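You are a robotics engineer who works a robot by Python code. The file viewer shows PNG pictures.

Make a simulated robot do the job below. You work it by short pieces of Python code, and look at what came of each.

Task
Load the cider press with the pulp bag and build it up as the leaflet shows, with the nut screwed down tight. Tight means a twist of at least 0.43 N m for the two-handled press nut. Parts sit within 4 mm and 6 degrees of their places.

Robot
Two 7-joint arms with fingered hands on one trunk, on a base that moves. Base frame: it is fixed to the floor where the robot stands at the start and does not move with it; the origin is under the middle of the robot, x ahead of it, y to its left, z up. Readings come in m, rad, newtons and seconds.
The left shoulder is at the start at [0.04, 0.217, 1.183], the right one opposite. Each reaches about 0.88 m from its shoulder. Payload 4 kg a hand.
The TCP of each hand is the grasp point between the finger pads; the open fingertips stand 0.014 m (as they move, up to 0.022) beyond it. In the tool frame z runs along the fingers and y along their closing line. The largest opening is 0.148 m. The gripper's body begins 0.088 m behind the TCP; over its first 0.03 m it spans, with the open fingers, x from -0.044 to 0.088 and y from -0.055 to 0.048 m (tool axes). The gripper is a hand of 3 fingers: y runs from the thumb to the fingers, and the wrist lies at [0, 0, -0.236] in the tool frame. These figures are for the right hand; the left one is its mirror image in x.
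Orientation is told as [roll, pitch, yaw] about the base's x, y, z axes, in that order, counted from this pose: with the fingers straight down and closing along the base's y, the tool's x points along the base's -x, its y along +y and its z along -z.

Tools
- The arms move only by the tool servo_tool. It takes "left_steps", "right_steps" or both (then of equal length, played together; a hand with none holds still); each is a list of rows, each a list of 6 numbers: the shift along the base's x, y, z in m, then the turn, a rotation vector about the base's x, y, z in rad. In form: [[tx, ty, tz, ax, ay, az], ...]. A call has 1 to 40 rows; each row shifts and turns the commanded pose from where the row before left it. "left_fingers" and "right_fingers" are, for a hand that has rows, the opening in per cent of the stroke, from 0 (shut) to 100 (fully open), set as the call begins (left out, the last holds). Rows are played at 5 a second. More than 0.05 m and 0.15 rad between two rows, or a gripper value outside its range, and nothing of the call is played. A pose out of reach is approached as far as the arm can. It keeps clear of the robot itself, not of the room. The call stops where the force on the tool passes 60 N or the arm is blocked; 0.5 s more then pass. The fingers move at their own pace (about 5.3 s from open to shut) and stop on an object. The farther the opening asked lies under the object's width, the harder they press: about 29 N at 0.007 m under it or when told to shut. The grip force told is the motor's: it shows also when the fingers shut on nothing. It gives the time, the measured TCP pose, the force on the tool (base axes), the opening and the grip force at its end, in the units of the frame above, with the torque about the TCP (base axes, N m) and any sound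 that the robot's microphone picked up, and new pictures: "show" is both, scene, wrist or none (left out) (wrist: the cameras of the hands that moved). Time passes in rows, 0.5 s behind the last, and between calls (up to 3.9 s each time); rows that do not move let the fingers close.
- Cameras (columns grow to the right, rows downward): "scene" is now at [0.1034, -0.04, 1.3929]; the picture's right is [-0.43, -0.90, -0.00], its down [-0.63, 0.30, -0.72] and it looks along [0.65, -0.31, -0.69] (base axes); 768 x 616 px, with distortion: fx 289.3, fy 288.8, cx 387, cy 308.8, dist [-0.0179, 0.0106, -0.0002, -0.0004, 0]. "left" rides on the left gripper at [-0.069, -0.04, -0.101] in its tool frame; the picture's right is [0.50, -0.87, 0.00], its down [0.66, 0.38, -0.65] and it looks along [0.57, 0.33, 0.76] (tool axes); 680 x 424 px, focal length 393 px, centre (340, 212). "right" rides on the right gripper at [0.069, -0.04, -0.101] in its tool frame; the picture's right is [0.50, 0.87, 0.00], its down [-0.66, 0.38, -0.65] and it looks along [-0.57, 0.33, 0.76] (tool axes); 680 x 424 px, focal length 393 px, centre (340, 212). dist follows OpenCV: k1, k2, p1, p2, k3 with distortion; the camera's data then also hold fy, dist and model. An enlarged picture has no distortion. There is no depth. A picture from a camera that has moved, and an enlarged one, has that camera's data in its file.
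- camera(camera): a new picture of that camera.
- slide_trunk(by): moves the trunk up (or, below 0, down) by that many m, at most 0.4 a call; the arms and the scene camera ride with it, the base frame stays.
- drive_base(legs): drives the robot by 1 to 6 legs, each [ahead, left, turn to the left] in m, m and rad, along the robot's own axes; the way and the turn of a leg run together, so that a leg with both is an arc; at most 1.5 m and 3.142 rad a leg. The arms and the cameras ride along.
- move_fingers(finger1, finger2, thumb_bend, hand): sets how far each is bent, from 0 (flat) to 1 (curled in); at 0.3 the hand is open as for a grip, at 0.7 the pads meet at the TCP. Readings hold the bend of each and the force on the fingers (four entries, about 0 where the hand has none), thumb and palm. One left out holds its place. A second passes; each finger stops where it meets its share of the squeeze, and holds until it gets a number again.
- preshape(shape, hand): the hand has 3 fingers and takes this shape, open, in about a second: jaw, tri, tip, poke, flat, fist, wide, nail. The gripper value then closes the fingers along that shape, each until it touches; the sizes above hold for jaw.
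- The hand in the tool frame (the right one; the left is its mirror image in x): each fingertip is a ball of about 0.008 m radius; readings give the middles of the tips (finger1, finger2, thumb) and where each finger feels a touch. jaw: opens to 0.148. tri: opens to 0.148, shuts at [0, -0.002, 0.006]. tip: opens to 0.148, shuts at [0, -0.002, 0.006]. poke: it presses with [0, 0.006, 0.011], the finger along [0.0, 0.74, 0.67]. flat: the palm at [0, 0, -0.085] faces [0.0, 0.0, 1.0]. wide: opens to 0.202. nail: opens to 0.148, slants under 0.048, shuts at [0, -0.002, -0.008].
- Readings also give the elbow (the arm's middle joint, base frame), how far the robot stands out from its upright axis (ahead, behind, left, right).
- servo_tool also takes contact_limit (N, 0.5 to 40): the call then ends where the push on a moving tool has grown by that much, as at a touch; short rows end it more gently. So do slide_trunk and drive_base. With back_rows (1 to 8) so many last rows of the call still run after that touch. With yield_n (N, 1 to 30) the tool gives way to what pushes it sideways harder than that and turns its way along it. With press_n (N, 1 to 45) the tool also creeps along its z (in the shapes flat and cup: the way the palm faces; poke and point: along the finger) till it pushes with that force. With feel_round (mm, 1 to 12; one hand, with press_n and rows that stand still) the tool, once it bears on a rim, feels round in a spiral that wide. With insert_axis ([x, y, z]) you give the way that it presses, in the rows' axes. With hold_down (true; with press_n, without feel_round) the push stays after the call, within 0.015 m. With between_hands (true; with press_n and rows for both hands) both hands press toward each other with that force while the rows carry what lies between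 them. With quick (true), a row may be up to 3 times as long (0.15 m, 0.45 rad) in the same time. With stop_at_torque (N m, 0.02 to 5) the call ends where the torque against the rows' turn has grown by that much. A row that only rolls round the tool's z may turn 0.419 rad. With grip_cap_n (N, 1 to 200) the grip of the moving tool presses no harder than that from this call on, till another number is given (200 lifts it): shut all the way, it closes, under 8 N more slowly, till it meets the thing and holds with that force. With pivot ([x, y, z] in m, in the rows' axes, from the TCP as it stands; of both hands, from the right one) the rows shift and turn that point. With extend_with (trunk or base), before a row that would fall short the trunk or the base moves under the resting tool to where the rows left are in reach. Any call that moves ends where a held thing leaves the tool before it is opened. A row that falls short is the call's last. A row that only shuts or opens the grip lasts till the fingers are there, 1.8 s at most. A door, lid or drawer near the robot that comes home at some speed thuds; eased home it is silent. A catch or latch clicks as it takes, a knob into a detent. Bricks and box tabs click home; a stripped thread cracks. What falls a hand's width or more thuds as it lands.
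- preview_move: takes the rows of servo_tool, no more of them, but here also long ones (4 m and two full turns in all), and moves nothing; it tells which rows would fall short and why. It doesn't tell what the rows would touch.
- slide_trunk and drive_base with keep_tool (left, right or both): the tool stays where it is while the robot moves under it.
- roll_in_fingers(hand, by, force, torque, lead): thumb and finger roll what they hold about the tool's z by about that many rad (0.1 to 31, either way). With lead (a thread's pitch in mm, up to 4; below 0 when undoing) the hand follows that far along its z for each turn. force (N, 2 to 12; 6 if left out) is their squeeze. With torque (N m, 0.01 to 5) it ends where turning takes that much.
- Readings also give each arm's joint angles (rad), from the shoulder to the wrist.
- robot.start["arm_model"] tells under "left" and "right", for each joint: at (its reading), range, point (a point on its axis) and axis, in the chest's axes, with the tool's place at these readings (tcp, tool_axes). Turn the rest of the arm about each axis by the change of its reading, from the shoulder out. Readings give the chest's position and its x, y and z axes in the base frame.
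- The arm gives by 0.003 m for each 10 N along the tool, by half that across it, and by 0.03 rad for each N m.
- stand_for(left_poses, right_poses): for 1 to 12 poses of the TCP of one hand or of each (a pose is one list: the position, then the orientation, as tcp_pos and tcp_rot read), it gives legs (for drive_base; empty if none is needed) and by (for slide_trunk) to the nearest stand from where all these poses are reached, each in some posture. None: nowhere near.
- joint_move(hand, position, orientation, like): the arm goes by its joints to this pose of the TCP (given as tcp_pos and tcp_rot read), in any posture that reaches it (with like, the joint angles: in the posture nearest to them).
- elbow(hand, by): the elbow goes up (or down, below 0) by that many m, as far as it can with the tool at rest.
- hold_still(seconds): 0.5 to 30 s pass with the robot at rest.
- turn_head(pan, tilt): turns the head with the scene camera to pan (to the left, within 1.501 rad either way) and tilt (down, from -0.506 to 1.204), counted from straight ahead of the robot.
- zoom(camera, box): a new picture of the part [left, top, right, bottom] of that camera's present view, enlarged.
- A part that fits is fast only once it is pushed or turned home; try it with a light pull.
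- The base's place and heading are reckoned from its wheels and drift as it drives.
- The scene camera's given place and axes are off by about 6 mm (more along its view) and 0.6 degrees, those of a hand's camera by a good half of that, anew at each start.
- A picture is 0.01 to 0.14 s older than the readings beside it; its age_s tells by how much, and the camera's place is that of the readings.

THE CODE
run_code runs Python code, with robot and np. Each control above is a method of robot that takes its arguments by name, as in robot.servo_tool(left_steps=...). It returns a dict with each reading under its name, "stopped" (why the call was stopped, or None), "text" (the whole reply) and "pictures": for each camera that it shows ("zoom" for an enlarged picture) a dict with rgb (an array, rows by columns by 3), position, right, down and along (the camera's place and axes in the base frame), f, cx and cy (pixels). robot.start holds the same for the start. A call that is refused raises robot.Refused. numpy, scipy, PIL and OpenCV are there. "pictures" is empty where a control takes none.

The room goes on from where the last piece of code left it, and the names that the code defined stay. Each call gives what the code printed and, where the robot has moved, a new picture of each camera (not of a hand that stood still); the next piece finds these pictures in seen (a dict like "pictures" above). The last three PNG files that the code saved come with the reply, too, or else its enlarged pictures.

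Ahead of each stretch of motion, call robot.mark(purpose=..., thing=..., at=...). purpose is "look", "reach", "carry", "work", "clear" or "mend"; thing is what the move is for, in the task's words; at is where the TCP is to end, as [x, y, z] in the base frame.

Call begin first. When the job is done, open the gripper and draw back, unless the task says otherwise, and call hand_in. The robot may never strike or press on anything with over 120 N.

Request:
begin()

```text
The code runs in /workdir/runs/start0.
t: 0.0
left_tcp_pos: [0.4514, -0.0365, 1.1086]
left_tcp_rot: [0.001, 0.002, 0.004]
left_ft_force: [0.5, 0.0, 0.9]
left_moment: [-0.01, 0.01, 0.02]
left_opening: 0.1479
left_gripper_force: 0.1
left_shape: jaw
left_bend: [0.3, 0.3, 0.3]
left_finger forces: [0.0, 0.0, 0.0, 0.0, 0.0, 0.0]
left_fingertips: [[-0.0723, 0.0404, 0.0054], [0.0713, 0.0406, 0.0057], [0.0003, -0.0821, 0.0057]]
left_joint angles: [1.908, 0.131, -1.501, 1.55, -1.946, 2.08, -0.826]
left_elbow: [0.3865, 0.2347, 1.3013]
right_tcp_pos: [0.3566, -0.4369, 1.1988]
right_tcp_rot: [0.002, 0.0, -0.002]
right_ft_force: [-0.5, 0.8, -0.3]
right_moment: [-0.05, -0.02, -0.05]
right_opening: 0.148
right_gripper_force: 0.0
right_shape: jaw
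right_bend: [0.3, 0.3, 0.3]
right_finger forces: [0.0, 0.0, 0.1, 0.1, 0.0, 0.0]
right_fingertips: [[0.0714, 0.0413, 0.0064], [-0.0707, 0.0412, 0.0065], [0.0001, -0.0824, 0.0068]]
right_joint angles: [-0.087, 2.169, 0.363, 1.775, -1.62, 2.042, 1.262]
right_elbow: [0.086, -0.5098, 1.3956]
trunk travel left (down, up): [-0.353, 0.152]
robot x, y, heading: [-0.0009, 0.0013, -0.003]
stands out: [0.546, 0.276, 0.29, 0.593]
chest position: [0.0035, -0.0016, 1.1816]
chest axes: [[1.0, 0.0, -0.0038], [0.0, 1.0, 0.0019], [0.0038, -0.0019, 1.0]]
head pan, tilt: [-0.447, 0.763]
at 0 s; pictures: scene, right, left
```

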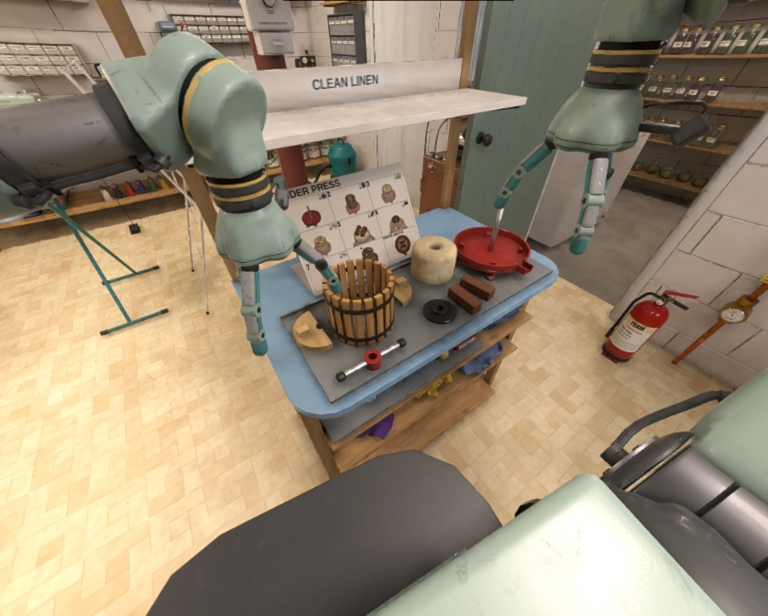

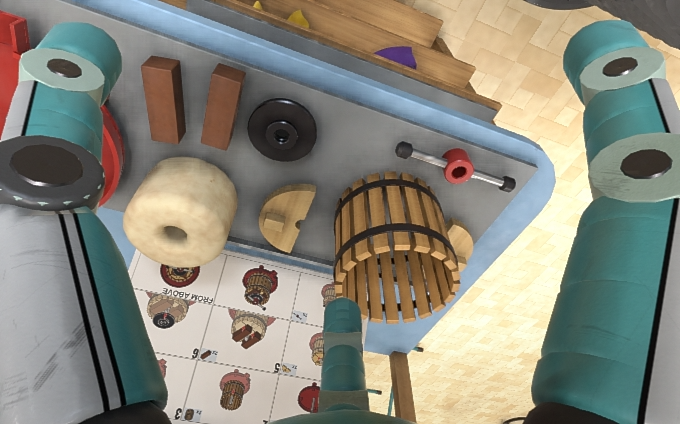

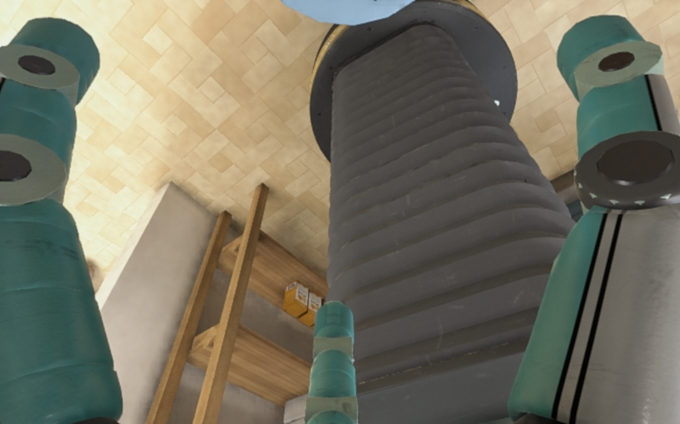

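```python
print(robot.start.keys())
for k,v in robot.start['pictures'].items():
    print(k,{a:b for a,b in v.items() if a!='rgb'})
print(robot.start['arm_model'])
z1=robot.zoom(camera='scene',box=[280,155,430,300])
z2=robot.zoom(camera='scene',box=[400,190,560,330])
z3=robot.zoom(camera='scene',box=[280,250,440,400])
for z in (z1,z2,z3):
    print({a:b for a,b in z['pictures']['zoom'].items() if a!='rgb'}, z['pictures']['zoom']['rgb'].shape)
```

```text
dict_keys(['stopped', 'text', 't', 'left_tcp_pos', 'left_tcp_rot', 'left_ft_force', 'left_moment', 'left_opening', 'left_gripper_force', 'left_shape', 'left_bend', 'left_finger forces', 'left_fingertips', 'left_joint angles', 'left_elbow', 'right_tcp_pos', 'right_tcp_rot', 'right_ft_force', 'right_moment', 'right_opening', 'right_gripper_force', 'right_shape', 'right_bend', 'right_finger forces', 'right_fingertips', 'right_joint angles', 'right_elbow', 'trunk travel left (down, up)', 'robot x, y, heading', 'stands out', 'chest position', 'chest axes', 'head pan, tilt', 'pictures', 'arm_model'])
scene {'position': array([ 0.1034, -0.04  ,  1.3929]), 'right': array([-4.318e-01, -9.020e-01, -1.000e-04]), 'down': array([-0.626 ,  0.2997, -0.7199]), 'along': array([ 0.6494, -0.3108, -0.694 ]), 'f': 289.3, 'cx': 387.0, 'cy': 308.8, 'fy': 288.8, 'dist': array([-0.0179,  0.0106, -0.0002, -0.0004,  0.    ]), 'model': 'radial', 'age_s': 0.138}
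right {'position': array([ 0.2856, -0.475 ,  1.3001]), 'right': array([-4.985e-01,  8.669e-01,  5.000e-04]), 'down': array([0.656 , 0.3768, 0.654 ]), 'along': array([ 0.5667,  0.3264, -0.7565]), 'f': 393.3, 'cx': 340.0, 'cy': 212.0, 'age_s': 0.124}
left {'position': array([ 0.5196, -0.0774,  1.2089]), 'right': array([-4.977e-01, -8.674e-01,  2.000e-04]), 'down': array([-0.6556,  0.3763,  0.6546]), 'along': array([-0.5678,  0.3256, -0.756 ]), 'f': 393.3, 'cx': 340.0, 'cy': 212.0, 'age_s': 0.108}
{'left': {'at': [1.90712, 0.13125, -1.50029, 1.54915, -1.94552, 2.07973, -0.82572], 'range': [[-1.15192, 2.96706], [-0.40143, 2.56563], [-2.56563, 2.56563], [0.03491, 2.51327], [-2.86234, 2.86234], [-2.86234, 2.86234], [-3.00197, 3.00197]], 'point': [[0.0355, 0.1487, 0.0007], [0.0355, 0.2189, 0.0005], [0.138, 0.2333, 0.0367], [0.3799, 0.2372, 0.1246], [0.4186, 0.1541, 0.145], [0.4412, -0.032, 0.1675], [0.4415, -0.0322, 0.1125]], 'axis': [[0.0, -1.0, 0.0019], [-0.3335, 0.0018, 0.9427], [-0.9346, -0.1315, -0.3304], [0.3414, -0.0716, -0.9372], [-0.1198, 0.9856, -0.119], [0.5832, 0.6389, 0.5017], [-0.0061, 0.0032, 1.0]], 'slides': [False, False, False, False, False, False, False], 'tcp': [0.4426, -0.0328, -0.0682], 'tool_axes': [[-1.0, -0.0013, -0.0061], [-0.0013, 1.0, -0.0032], [0.0061, -0.0032, -1.0]]}, 'right': {'at': [-0.08779, 2.16927, 0.36373, 1.77483, -1.62001, 2.04134, 1.26205], 'range': [[-1.15192, 2.96706], [-0.40143, 2.56563], [-2.56563, 2.56563], [0.03491, 2.51327], [-2.86234, 2.86234], [-2.86234, 2.86234], [-3.00197, 3.00197]], 'point': [[0.0355, -0.1441, 0.0012], [0.0355, -0.2143, 0.0014], [0.0407, -0.3047, 0.0631], [0.0815, -0.5096, 0.2134], [0.1711, -0.5003, 0.2398], [0.3461, -0.4316, 0.2579], [0.3465, -0.4317, 0.2029]], 'axis': [[0.0, -1.0, 0.0019], [-0.9965, 0.0002,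 0.0839], [0.0473, -0.8251, 0.563], [-0.2898, 0.528, 0.7983], [0.9265, 0.3638, 0.0957], [0.2683, 0.8231, -0.5005], [0.0075, -0.0028, -1.0]], 'slides': [False, False, False, False, False, False, False], 'tcp': [0.3479, -0.4323, 0.0222], 'tool_axes': [[-1.0, 0.0018, -0.0075], [0.0018, 1.0, -0.0028], [0.0075, -0.0028, -1.0]]}}
{'position': array([ 0.1034, -0.04  ,  1.3929]), 'right': array([-4.318e-01, -9.020e-01, -1.000e-04]), 'down': array([-0.626 ,  0.2997, -0.7199]), 'along': array([ 0.6494, -0.3108, -0.694 ]), 'f': 1217.7, 'cx': 519.3, 'cy': 651.4, 'age_s': 0.138} (614, 768, 3)
{'position': array([ 0.1034, -0.04  ,  1.3929]), 'right': array([-4.318e-01, -9.020e-01, -1.000e-04]), 'down': array([-0.626 ,  0.2997, -0.7199]), 'along': array([ 0.6494, -0.3108, -0.694 ]), 'f': 1259.5, 'cx': -23.7, 'cy': 521.3, 'age_s': 0.138} (614, 768, 3)
{'position': array([ 0.1034, -0.04  ,  1.3929]), 'right': array([-4.318e-01, -9.020e-01, -1.000e-04]), 'down': array([-0.626 ,  0.2997, -0.7199]), 'along': array([ 0.6494, -0.3108, -0.694 ]), 'f': 1179.1, 'cx': 494.4, 'cy': 240.6, 'age_s': 0.138} (614, 768, 3)
at 0 s; pictures: 002_zoom.png, 003_zoom.png, 004_zoom.png
```

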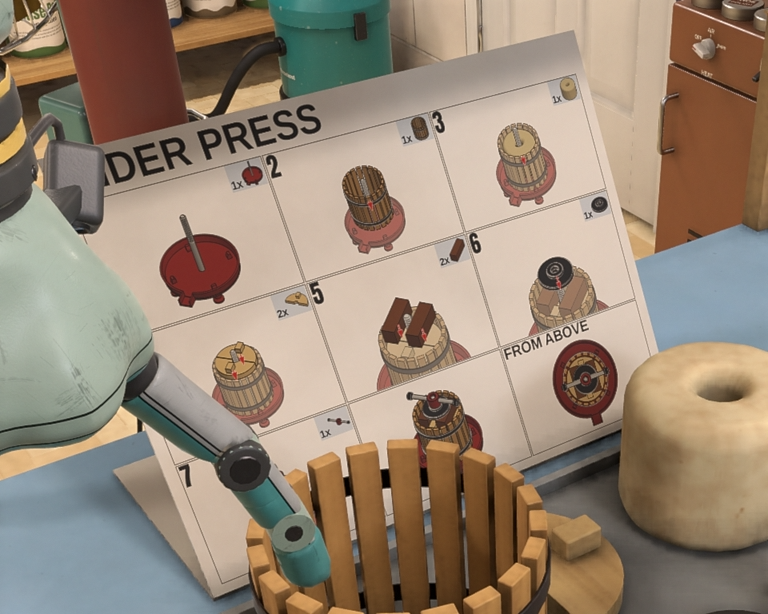

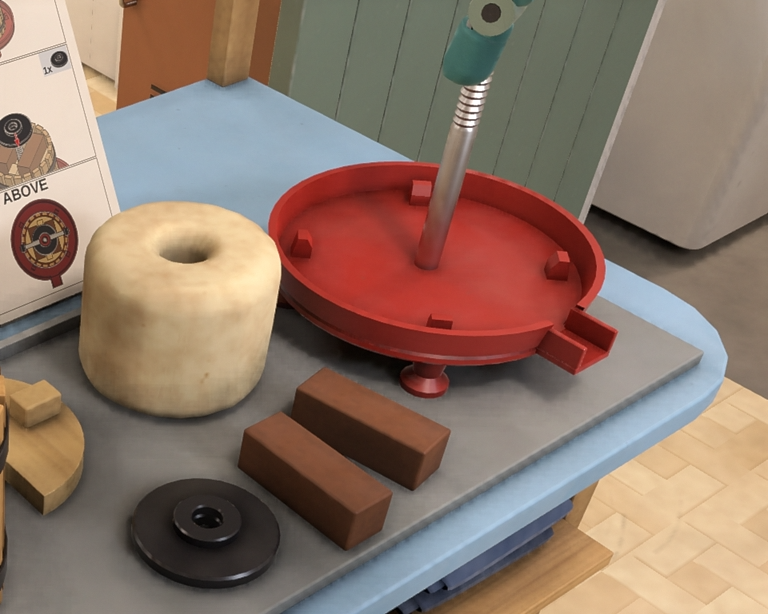

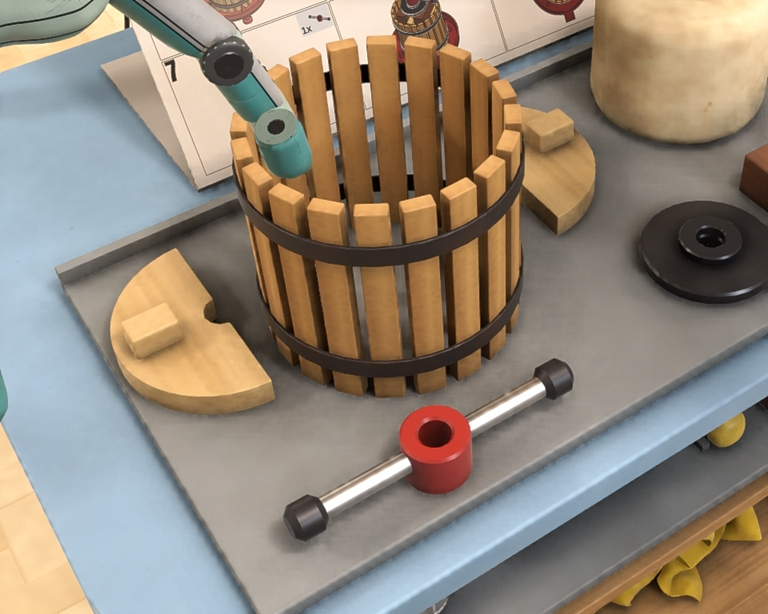

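```python
z1=robot.zoom(camera='scene',box=[338,210,388,255])
z2=robot.zoom(camera='scene',box=[378,208,428,262])
z3=robot.zoom(camera='scene',box=[298,220,348,265])
```

```text
at 0 s; pictures: 005_zoom.png, 006_zoom.png, 007_zoom.png
```

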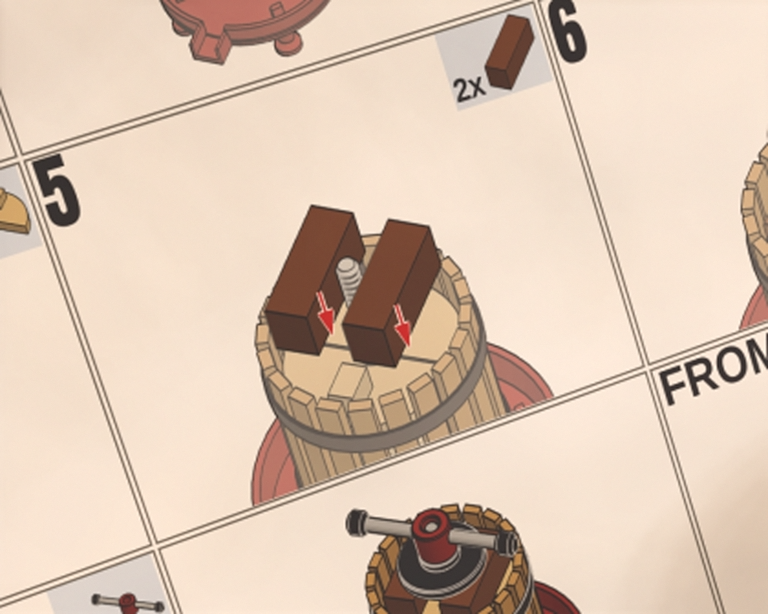

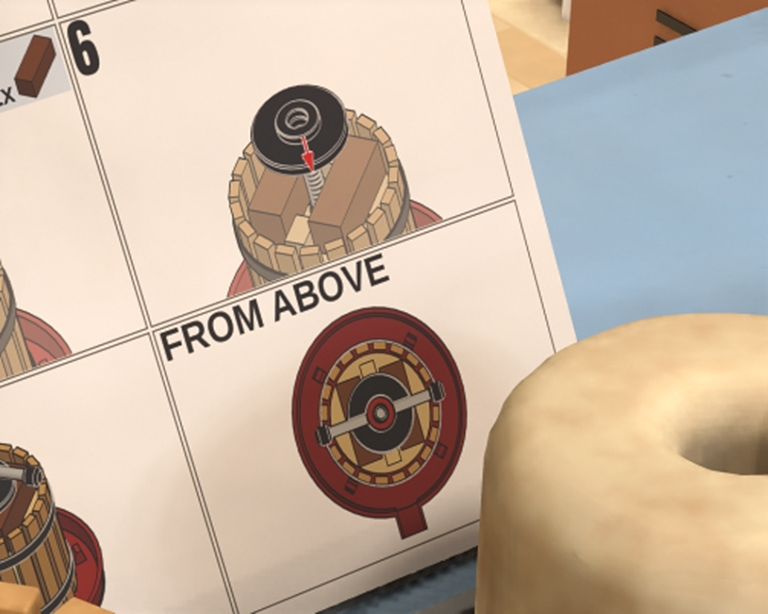

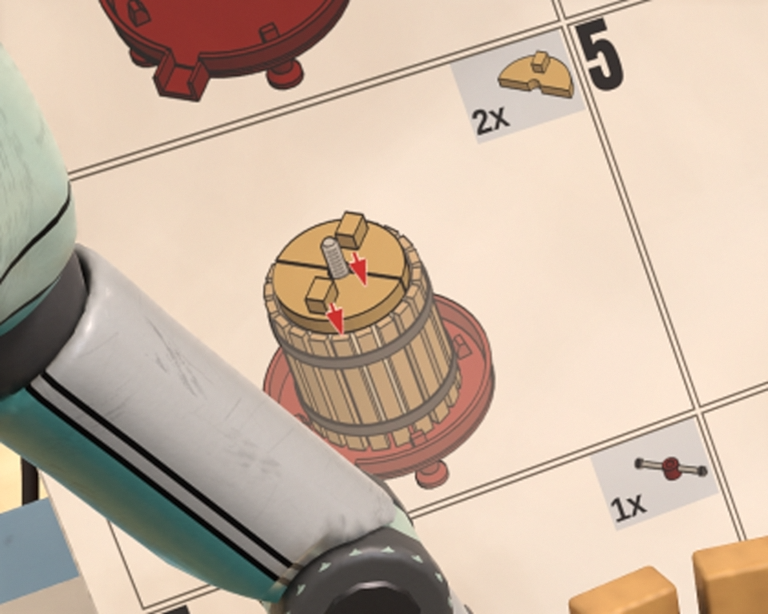

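```python
z1=robot.zoom(camera='right',box=[135,245,225,335])
z2=robot.zoom(camera='right',box=[205,255,305,355])
z3=robot.zoom(camera='scene',box=[335,175,410,225])
```

```text
at 0 s; pictures: 008_zoom.png, 009_zoom.png, 010_zoom.png
```

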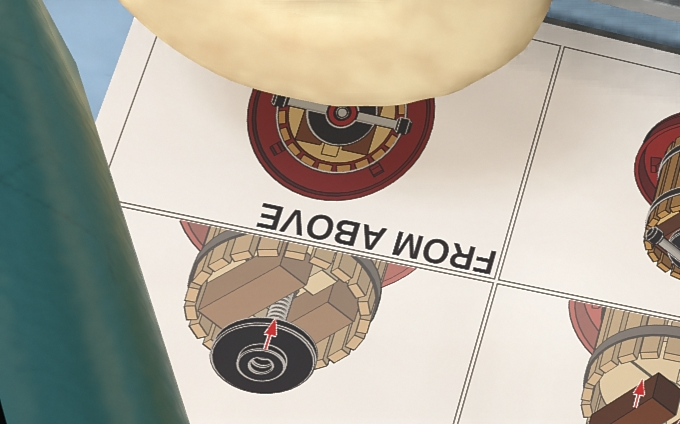

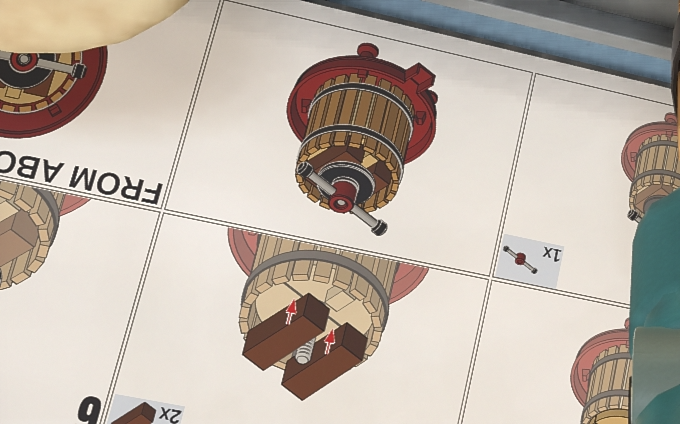

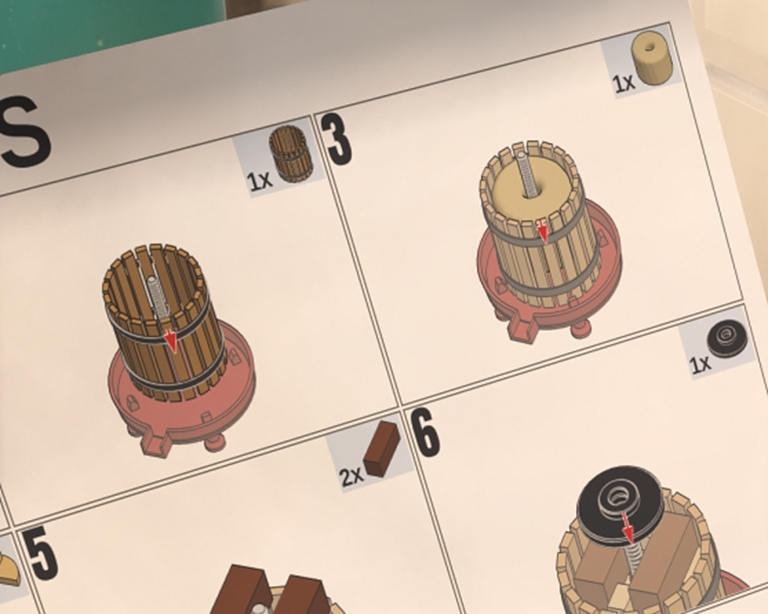

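```python
import numpy as np, cv2
from PIL import Image
from scipy.spatial.transform import Rotation as Rot
P={}
def Z(name,cam,box):
    r=robot.zoom(camera=cam,box=box); P[name]=r['pictures']['zoom']; return P[name]
def ray(p,u,v):
    if isinstance(p,str): p=P[p]
    f=p['f']; fy=p.get('fy',f)
    if 'dist' in p and p['dist'] is not None:
        K=np.array([[f,0,p['cx']],[0,fy,p['cy']],[0,0,1.]])
        x,y=cv2.undistortPoints(np.array([[[u,v]]],float),K,np.array(p['dist'],float))[0,0]
    else:
        x=(u-p['cx'])/f; y=(v-p['cy'])/fy
    d=x*np.array(p['right'])+y*np.array(p['down'])+np.array(p['along'])
    return np.array(p['position']),d/np.linalg.norm(d)
def onz(p,u,v,z):
    o,d=ray(p,u,v); return o+d*(z-o[2])/d[2]
def proj(p,X):
    if isinstance(p,str): p=P[p]
    X=np.atleast_2d(X)-p['position']
    x=X@p['right']/(X@p['along']); y=X@p['down']/(X@p['along'])
    if 'dist' in p:
        k1,k2,p1,p2,k3=p['dist']; r2=x*x+y*y; s=1+k1*r2+k2*r2*r2+k3*r2**3
        x,y=x*s+2*p1*x*y+p2*(r2+2*x*x), y*s+p1*(r2+2*y*y)+2*p2*x*y
    return np.stack([p['cx']+p['f']*x,p['cy']+p.get('fy',p['f'])*y],1)
def tri(*obs):
    A=np.zeros((3,3));b=np.zeros(3);R=[]
    for p,u,v in obs:
        o,d=ray(p,u,v); M=np.eye(3)-np.outer(d,d); A+=M;b+=M@o;R.append((o,M))
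    X=np.linalg.solve(A,b)
    return X.round(4),[round(float(np.linalg.norm(M@(X-o))),4) for o,M in R]
P['s0']=robot.start['pictures']['scene'];P['r0']=robot.start['pictures']['right']
Z('r1','right',[120,40,330,170])
Z('r2','right',[320,120,540,330])
Z('r3','right',[110,140,330,280])
for k in ('r1','r2','r3'): print({a:b for a,b in P[k].items() if a!='rgb'})
```

```text
{'position': array([ 0.2856, -0.475 ,  1.3001]), 'right': array([-4.985e-01,  8.669e-01,  5.000e-04]), 'down': array([0.656 , 0.3768, 0.654 ]), 'along': array([ 0.5667,  0.3264, -0.7565]), 'f': 1273.4, 'cx': 712.4, 'cy': 558.5, 'age_s': 0.124}
{'position': array([ 0.2856, -0.475 ,  1.3001]), 'right': array([-4.985e-01,  8.669e-01,  5.000e-04]), 'down': array([0.656 , 0.3768, 0.654 ]), 'along': array([ 0.5667,  0.3264, -0.7565]), 'f': 794.0, 'cx': 158.3, 'cy': 185.8, 'age_s': 0.124}
{'position': array([ 0.2856, -0.475 ,  1.3001]), 'right': array([-4.985e-01,  8.669e-01,  5.000e-04]), 'down': array([0.656 , 0.3768, 0.654 ]), 'along': array([ 0.5667,  0.3264, -0.7565]), 'f': 1191.0, 'cx': 703.4, 'cy': 218.1, 'age_s': 0.124}
at 0 s; pictures: 011_zoom.png, 012_zoom.png, 013_zoom.png
```

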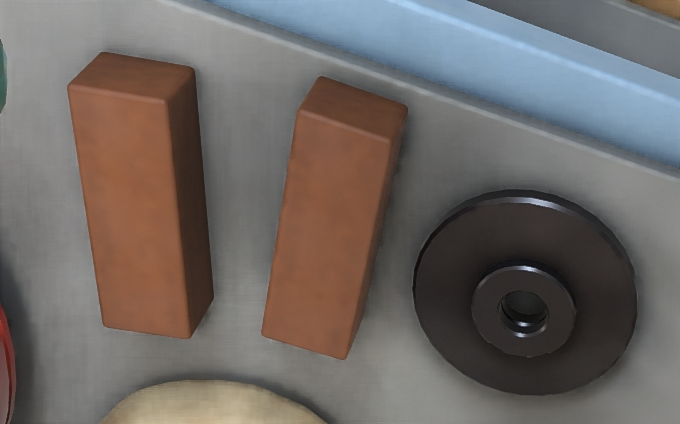

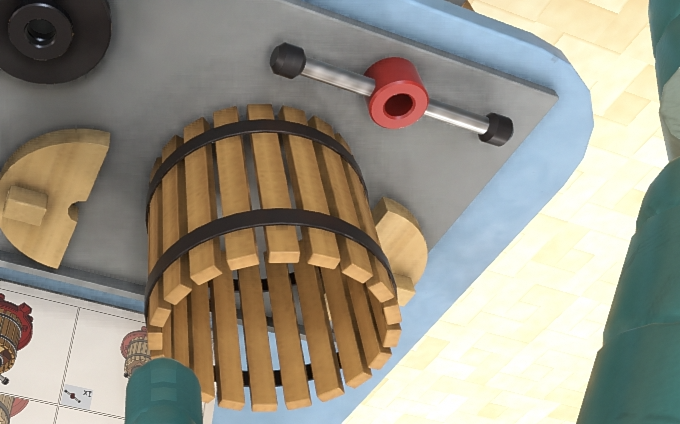

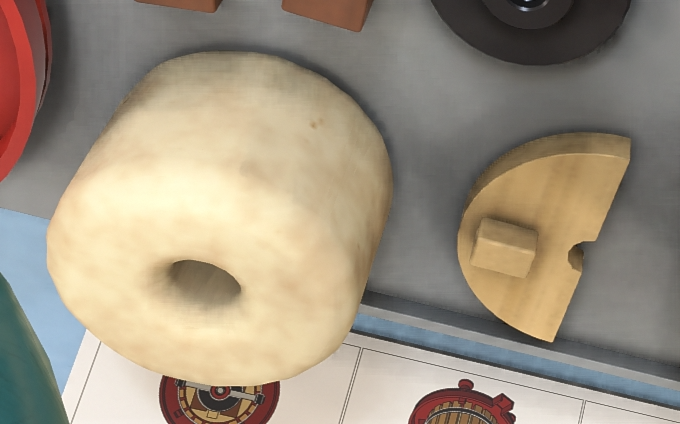

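```python
Z('s1','scene',[415,265,505,335])
Z('s2','scene',[285,295,415,395])
Z('s3','scene',[445,195,545,290])
```

```text
at 0 s; pictures: 014_zoom.png, 015_zoom.png, 016_zoom.png
```

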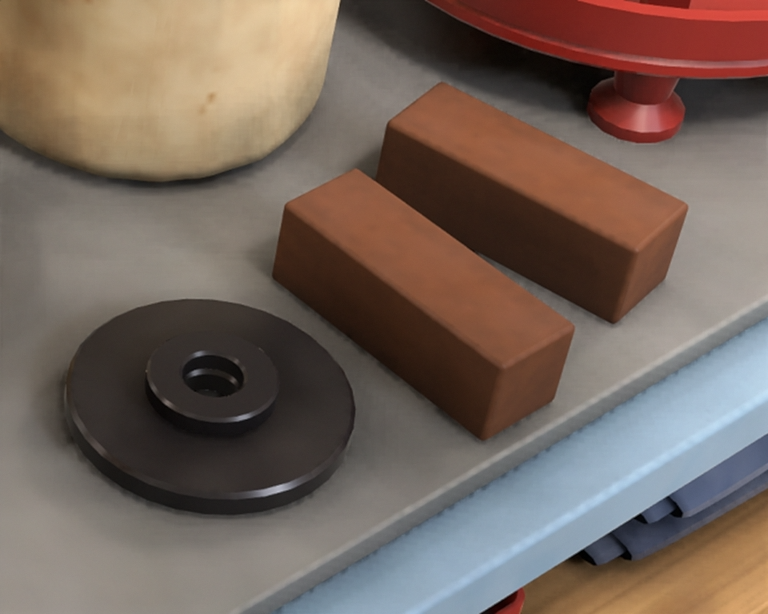

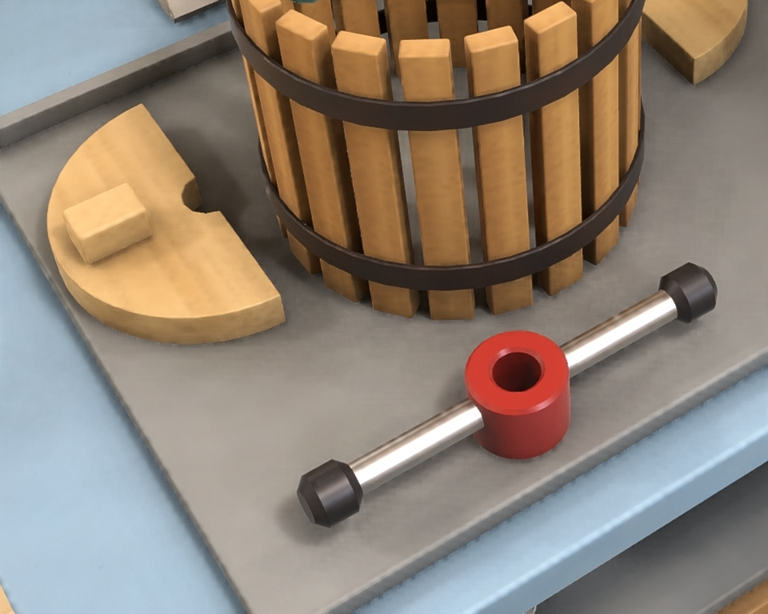

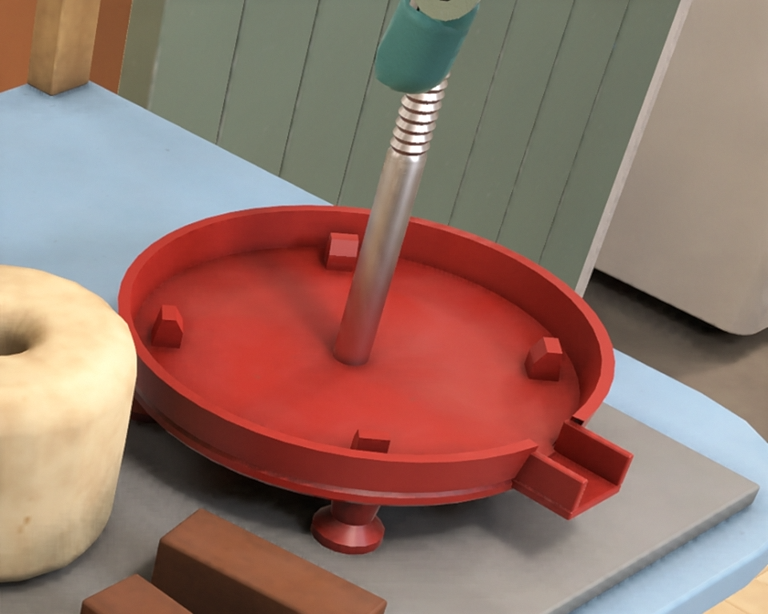

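```python
pairs={
'A nl':((500,368),(390,140)),'A nr':((575,325),(300,110)),'A fl':((286,206),(346,359)),'A fr':((359,168),(262,334)),
'A nl b':((483,440),(408,104)),'A nr b':((555,399),(321,76)),
'B nl':((636,251),(166,101)),'B nr':((688,206),(68,87)),'B fl':((388,124),(190,338)),'B fr':((442,81),(104,326)),
'B nl b':((616,322),(194,67)),'B nr b':((665,280),(103,52)),'disc top':((213,372),(524,313))}
for k,(a,b) in pairs.items(): print(k,tri(('s1',*a),('r1',*b)))
for k,(a,b) in {'nut top':((517,371),(398,105)),'knob +y':((330,493),(497,129)),'knob -y':((689,291),(288,61)),'half2 tip b':((697,84),(110,132))}.items(): print(k,tri(('s2',*a),('r2',*b)))
print('spot',tri(('s1',210,98),('r3',316,124)))
print('baghole',tri(('s0',436,247),('r0',176,234)))
print('mat corner',tri(('s0',331,401),('r0',537,167)))
```

```text
A nl (array([ 0.4985, -0.4821,  0.87  ]), [0.0015, 0.0015])
A nr (array([ 0.5017, -0.5123,  0.8736]), [0.0012, 0.0012])
A fl (array([ 0.5906, -0.4657,  0.8712]), [0.0015, 0.0015])
A fr (array([ 0.5948, -0.4976,  0.8729]), [0.0016, 0.0016])
A nl b (array([ 0.4968, -0.4817,  0.8403]), [0.0013, 0.0013])
A nr b (array([ 0.5012, -0.5126,  0.8422]), [0.0007, 0.0007])
B nl (array([ 0.5211, -0.5525,  0.8738]), [0.0012, 0.0012])
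B nr (array([ 0.5316, -0.5822,  0.8746]), [0.0006, 0.0006])
B fl (array([ 0.611 , -0.5212,  0.8721]), [0.0016, 0.0016])
B fr (array([ 0.621 , -0.551 ,  0.8739]), [0.0017, 0.0017])
B nl b (array([ 0.5201, -0.5525,  0.8439]), [0.001, 0.001])
B nr b (array([ 0.5308, -0.582 ,  0.843 ]), [0.0005, 0.0005])
disc top (array([ 0.5466, -0.4112,  0.8555]), [0.0019, 0.0019])
nut top (array([ 0.4731, -0.1817,  0.8625]), [0.0016, 0.0016])
knob +y (array([ 0.4588, -0.1006,  0.8524]), [0.002, 0.002])
knob -y (array([ 0.4851, -0.2625,  0.855 ]), [0.0015, 0.0015])
half2 tip b (array([ 0.6066, -0.3311,  0.8378]), [0.0017, 0.0017])
spot (array([ 0.6398, -0.467 ,  0.8806]), [0.0022, 0.0022])
baghole (array([ 0.6954, -0.4817,  0.9398]), [0.0026, 0.0026])
mat corner (array([ 0.426 , -0.0651,  0.8276]), [0.0029, 0.0029])
at 0 s; pictures: none, as the robot has not moved
```

```python
for n,(u,v) in {'edge L':(330,412),'edge M':(450,340),'edge R':(553,273),'corner':(558,265),'back R':(443,208)}.items(): print(n,onz('s0',u,v,0.832).round(3))
for n,(u,v) in {'ext':(617,360),'wall':(610,315),'wall2':(715,392),'leg':(343,490)}.items(): print(n,onz('s0',u,v,0.0).round(3))
print('foot',onz('s3',348,535,0.84), 'spindle base',[onz('s3',352,357,z).round(3) for z in (0.87,0.88,0.89)])
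Z('s4','scene',[240,30,560,260])
Z('s5','scene',[280,280,560,500])
Z('s6','scene',[310,245,410,355])
```

```text
edge L [ 0.404 -0.055  0.832]
edge M [ 0.458 -0.385  0.832]
edge R [ 0.547 -0.846  0.832]
corner [ 0.572 -0.897  0.832]
back R [ 1.099 -0.79   0.832]
ext [ 0.427 -1.699  0.   ]
wall [ 0.693 -2.013  0.   ]
wall2 [ 0.065 -1.973  0.   ]
leg [ 0.492 -0.02   0.   ]
foot [ 0.60876739 -0.63561144  0.84      ] spindle base [array([ 0.698, -0.704,  0.87 ]), array([ 0.687, -0.691,  0.88 ]), array([ 0.675, -0.678,  0.89 ])]
at 0 s; pictures: 017_zoom.png, 018_zoom.png, 019_zoom.png
```

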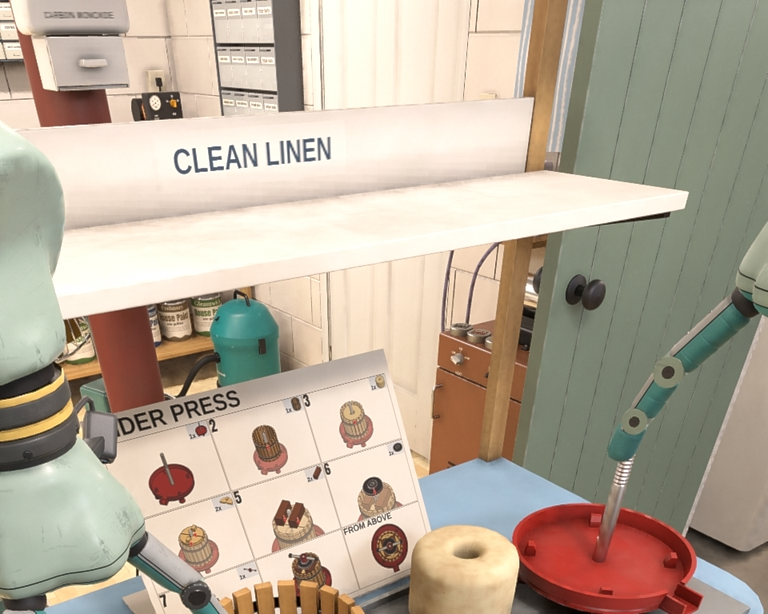

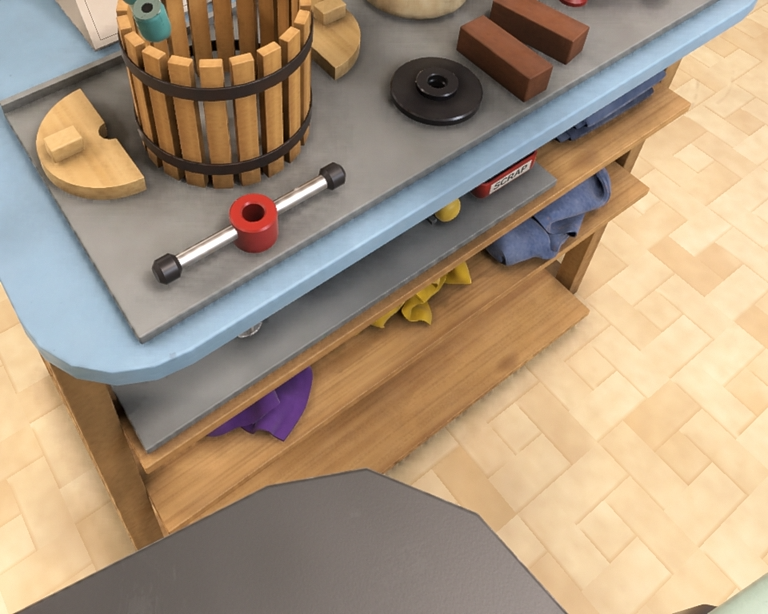

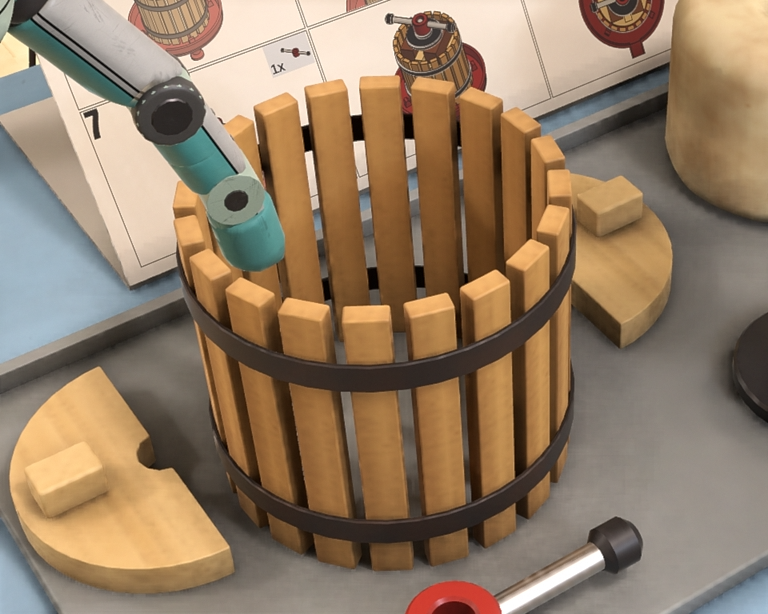

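```python
from scipy.optimize import least_squares
def fitcirc(obs,x0,z=None,r=None):
    def unpack(q):
        q=list(q); cx,cy=q[:2]; i=2
        zz=z
        if z is None: zz=q[i]; i+=1
        rr=r
        if r is None: rr=q[i]
        return cx,cy,zz,rr
    def f(q):
        cx,cy,zz,rr=unpack(q); e=[]
        for p,pts in obs:
            for u,v in pts:
                X=onz(p,u,v,zz); e.append(np.hypot(X[0]-cx,X[1]-cy)-rr)
        return e
    q0=list(x0[:2])+([x0[2]] if z is None else [])+([x0[3]] if r is None else [])
    s=least_squares(f,q0); return np.round(unpack(s.x),4),round(float(np.std(s.fun)),4)
bs=[(367,314),(429,303),(485,284),(528,255),(556,217),(559,180),(546,146),(519,119),(481,98),(434,86),(380,82),(326,88),(276,102),(191,231),(210,264),(250,292),(305,309)]
br=[(243,262),(283,257),(323,262),(357,275),(381,295),(393,317),(391,339),(379,361),(357,380),(330,394),(298,404),(265,408),(232,404),(156,340),(158,316),(177,294),(205,275)]
print('basket top',fitcirc([('s6',bs),('r2',br)],[.58,-.2,.97,.07]))
print('basket bottom',fitcirc([('s6',[(255,527),(295,554),(340,567),(392,571),(447,563),(497,543),(535,512),(562,476)])],[.58,-.2,.97,.07],z=0.838))
zt=0.975
print(onz('s6',367,306,zt),onz('s6',367,323,zt),onz('s6',342,315,zt),onz('s6',391,314,zt))
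print('half1',[onz('s6',u,v,0.854).round(4) for u,v in [(100,366),(230,545),(148,436),(172,467)]],onz('s6',234,573,0.838))
print('half1 circ',fitcirc([('s6',[(100,366),(45,405),(17,450),(10,490),(35,543),(100,567),(170,563),(230,545)])],[.58,-.1,.85,.07],z=0.854))
print('knob',[onz('s6',u,v,0.868).round(4) for u,v in [(25,466),(86,440),(103,467),(41,494)]],[onz('s6',u,v,0.854).round(4) for u,v in [(108,490),(48,517)]])
print('half2 knob',tri(('s6',600,212),('r3',534,251)),tri(('s6',644,196),('r3',478,237)),tri(('s6',577,192),('r3',526,278)),tri(('s6',622,176),('r3',471,264)),'b',tri(('s6',598,236),('r3',539,231)),tri(('s6',640,218),('r3',485,217)))
print('half2 tip',tri(('s6',623,321),('r3',630,158)),tri(('s6',620,347),('r3',631,138)))
print('shelf post',onz('s4',490,460,0.832))
o,d=ray('s4',545,170); X=onz('s4',500,458,0.832); t=np.hypot(*(X-o)[:2])/np.hypot(*d[:2]); S=o+t*d; print(S, onz('s4',688,192,S[2]),onz('s4',60,296,S[2]))
```

```text
basket top (array([ 0.6051, -0.2092,  0.9806,  0.0763]), 0.0025)
basket bottom (array([ 0.6039, -0.2065,  0.838 ,  0.0829]), 0.0003)
[ 0.54758886 -0.1808777   0.975     ] [ 0.53855276 -0.17735478  0.975     ] [ 0.54692705 -0.1703417   0.975     ] [ 0.53932718 -0.18753006  0.975     ]
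half1 [array([ 0.6915, -0.0907,  0.854 ]), array([ 0.5587, -0.1128,  0.854 ]), array([ 0.6366, -0.0987,  0.854 ]), array([ 0.6133, -0.1032,  0.854 ])] [ 0.55641182 -0.11171118  0.838     ]
half1 circ (array([ 0.6241, -0.1004,  0.854 ,  0.0666]), 0.0013)
knob [array([ 0.6285, -0.0436,  0.868 ]), array([ 0.6323, -0.0716,  0.868 ]), array([ 0.6131, -0.0743,  0.868 ]), array([ 0.6092, -0.0461,  0.868 ])] [array([ 0.6122, -0.0737,  0.854 ]), array([ 0.6081, -0.046 ,  0.854 ])]
half2 knob (array([ 0.6702, -0.3499,  0.8707]), [0.0026, 0.0026]) (array([ 0.6747, -0.3775,  0.8698]), [0.0015, 0.0015]) (array([ 0.6884, -0.346 ,  0.8717]), [0.0029, 0.0029]) (array([ 0.692 , -0.3738,  0.8716]), [0.0019, 0.0019]) b (array([ 0.67  , -0.3491,  0.8554]), [0.0024, 0.0024]) (array([ 0.6747, -0.3762,  0.855 ]), [0.002, 0.002])
half2 tip (array([ 0.607 , -0.3307,  0.8549]), [0.0026, 0.0026]) (array([ 0.6083, -0.3303,  0.8367]), [0.0023, 0.0023])
shelf post [ 1.0929902  -0.79398253  0.832     ]
[ 1.09149638 -0.81596129  1.25576473] [ 0.8603057  -0.85580005  1.25576473] [ 0.70891967 -0.09262916  1.25576473]
at 0 s; pictures: none, as the robot has not moved
```

```python
Z('h1','scene',[480,60,720,270])
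Z('h2','scene',[190,180,370,370])
Z('b1','scene',[400,225,470,292])
def TR(rot):
    return Rot.from_euler('xyz',rot).as_matrix()@np.diag([-1,1,-1.])
s=robot.start
for h,p in (('right','h1'),('left','h2')):
    R=TR(s[h+'_tcp_rot']); T=np.array(s[h+'_tcp_pos'])
    print(h,proj(p,T+np.array(s[h+'_fingertips'])@R.T).round(0))
```

```text
right [[316. 554.]
 [ 94. 426.]
 [362. 436.]]
left [[283. 334.]
 [327. 540.]
 [566. 350.]]
at 0 s; pictures: 020_zoom.png, 021_zoom.png, 022_zoom.png
```

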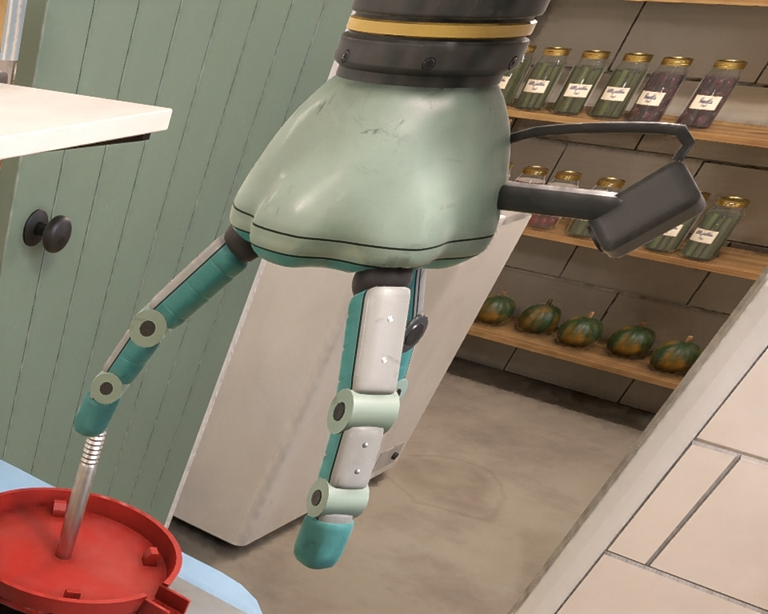

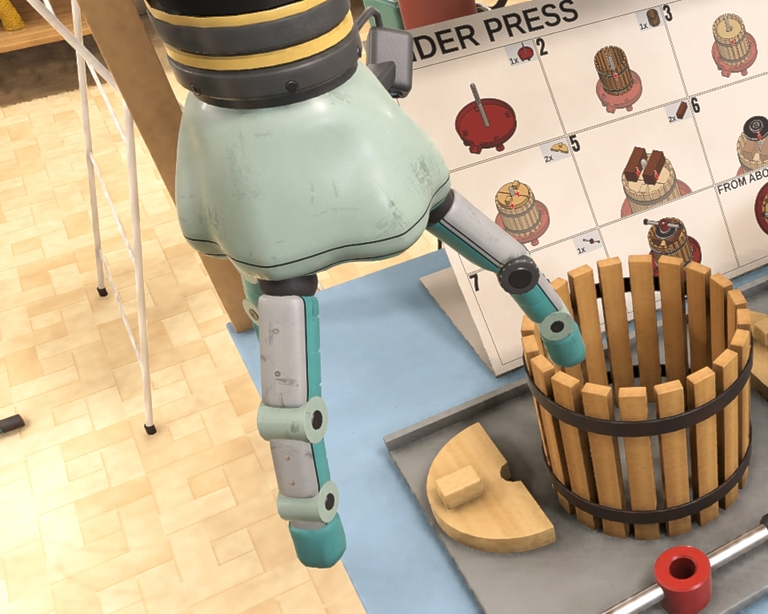

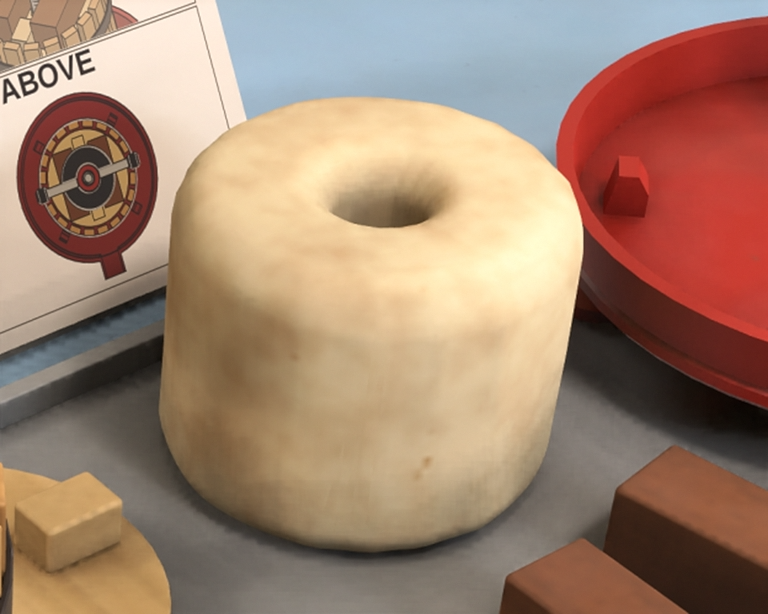

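```python
def onplane(p,u,v,X0,n):
    o,d=ray(p,u,v); return o+d*((X0-o)@n)/(d@n)
# left thumb: plane tool x = +0.009 (side facing the camera)
R=TR(s['left_tcp_rot']);T=np.array(s['left_tcp_pos'])
for n,(u,v),off in (('base',(436,205),0.0),('pip',(518,275),0.0095),('dip',(557,326),0.009),('tip',(568,352),0)):
    X=onplane('h2',u,v,T+R[:,0]*off,R[:,0]); print(n,((X-T)@R).round(4))
R=TR(s['right_tcp_rot']);T=np.array(s['right_tcp_pos'])
rad=np.array([-.866,.5,0]);nn=np.array([.5,.866,0])
for n,(u,v),off in (('base',(247,238),0.0),('pip',(147,328),0.0095),('dip',(106,388),0.009),('tip',(91,421),0)):
    X=onplane('h1',u,v,T+R@nn*off,R@nn); q=(X-T)@R; print(n,round(q@rad,4),round(q[2],4))
# bag: silhouette tangents
def tang(obs):
    A=[];b=[]
    for p,u,v,sg in obs:
        o,d=ray(p,u,v); n=np.array([-d[1],d[0]]);n/=np.linalg.norm(n)  # left normal
        A.append([n[0],n[1],sg]);b.append(n@o[:2])
    A=np.array(A);b=np.array(b);x=np.linalg.lstsq(A,b,rcond=None)[0];return x.round(4),(A@x-b).round(4)
print('bag',tang([('b1',168,260,1),('b1',161,390,1),('b1',580,270,-1),('b1',556,410,-1),('r3',385,230,1),('r3',362,300,1),('r3',75,178,-1),('r3',125,103,-1)]))
print('hole',tri(('b1',390,192),('r3',200,288)), onz('b1',325,205,.935),onz('b1',448,200,.935))
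print('spindle w',np.linalg.norm(onz('s3',335,355,.88)-onz('s3',370,358,.88)))
print('disc',fitcirc([('s1',[(65,400),(100,328),(200,299),(310,335),(354,405),(320,470),(220,498),(110,465)])],[.55,-.41,.85,.04],z=0.847),fitcirc([('s1',[(146,372),(210,333),(279,378),(215,419)])],[.55,-.41,.85,.04],z=0.855),fitcirc([('s1',[(182,371),(212,351),(245,375),(214,396)])],[.55,-.41,.85,.04],z=0.855))
print('nut',fitcirc([('s2',[(465,372),(517,330),(569,372),(517,415)])],[.47,-.18,.85,.02],z=0.866),fitcirc([('s2',[(492,372),(517,351),(542,371),(517,392)])],[.47,-.18,.85,.02],z=0.866), onz('s2',520,459,0.836),onz('s2',517,415,0.866))
print('rod',[onz('s2',u,v,0.853).round(4) for u,v in [(415,432),(428,457),(305,505),(712,280)]])
```

```text
base [ 0.     -0.0388 -0.0855]
pip [ 0.0095 -0.0642 -0.0495]
dip [ 0.009  -0.0776 -0.0166]
tip [ 0.     -0.0829  0.0077]
base 0.0394 -0.0912
pip 0.0679 -0.05
dip 0.0791 -0.018
tip 0.084 0.0042
bag (array([ 0.7055, -0.4829,  0.0657]), array([-0.0007,  0.    , -0.0001,  0.001 , -0.    ,  0.0007,  0.    ,
       -0.0008]))
hole (array([ 0.6994, -0.4836,  0.9401]), [0.0032, 0.0032]) [ 0.71387382 -0.46754066  0.935     ] [ 0.69933478 -0.50478783  0.935     ]
spindle w 0.0171961225240169
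disc (array([ 0.5477, -0.4102,  0.847 ,  0.0456]), 0.0007) (array([ 0.5482, -0.4108,  0.855 ,  0.0203]), 0.0006) (array([ 0.5487, -0.4116,  0.855 ,  0.0101]), 0.0002)
nut (array([ 0.4724, -0.1805,  0.866 ,  0.0199]), 0.0001) (array([ 0.4725, -0.1806,  0.866 ,  0.0096]), 0.0001) [ 0.45486984 -0.17298896  0.836     ] [ 0.45411907 -0.17254423  0.866     ]
rod [array([ 0.4723, -0.1379,  0.853 ]), array([ 0.4598, -0.1383,  0.853 ]), array([ 0.4599, -0.0903,  0.853 ]), array([ 0.4894, -0.2745,  0.853 ])]
at 0 s; pictures: none, as the robot has not moved
```

```python
Z('fa','scene',[388,231,418,260])
# leaflet plane from grid crossings seen in both cameras
Z('l1','scene',[338,210,388,255]); Z('l2','scene',[378,208,428,262]); Z('l3','right',[135,245,225,335]); Z('l4','right',[205,255,305,355])
g1=tri(('l2',148,330),('l3',496,282)); g2=tri(('l2',513,198),('l3',108,203)); g3=tri(('l1',155,546),('l4',490,278)); g4=tri(('l2',232,613),('l3',560,46))
print(g1,g2,g3,g4)
ex=g2[0]-g3[0];ex/=np.linalg.norm(ex); ey=g4[0]-g1[0]; ey-=ex*(ey@ex); ey/=np.linalg.norm(ey); n=np.cross(ex,ey)
c=onplane('l2',380,413,g1[0],n)
N=1000;sc=0.085/N
uu,vv=np.meshgrid(np.arange(N)-N/2,np.arange(N)-N/2)
X=c+uu.reshape(-1,1)*sc*ex+vv.reshape(-1,1)*sc*ey
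m=proj('fa',X).reshape(N,N,2).astype(np.float32)
im=cv2.remap(P['fa']['rgb'],m[...,0],m[...,1],cv2.INTER_CUBIC)
Image.fromarray(im).save('fa.png')
Z('fb','right',[155,255,205,292])
c=onplane('l3',342,113,g1[0],n)
X=c+uu.reshape(-1,1)*sc*ex+vv.reshape(-1,1)*sc*ey
m=proj('fb',X).reshape(N,N,2).astype(np.float32)
im=cv2.remap(P['fb']['rgb'],m[...,0],m[...,1],cv2.INTER_CUBIC)
Image.fromarray(im).save('fb.png')
```

```text
(array([ 0.8615, -0.3865,  0.9099]), [0.0023, 0.0023]) (array([ 0.8745, -0.5128,  0.9158]), [0.0023, 0.0023]) (array([ 0.8408, -0.2555,  0.9085]), [0.0023, 0.0023]) (array([ 0.8206, -0.3944,  0.8351]), [0.0032, 0.0032])
at 0 s; pictures: fa.png, fb.png
```

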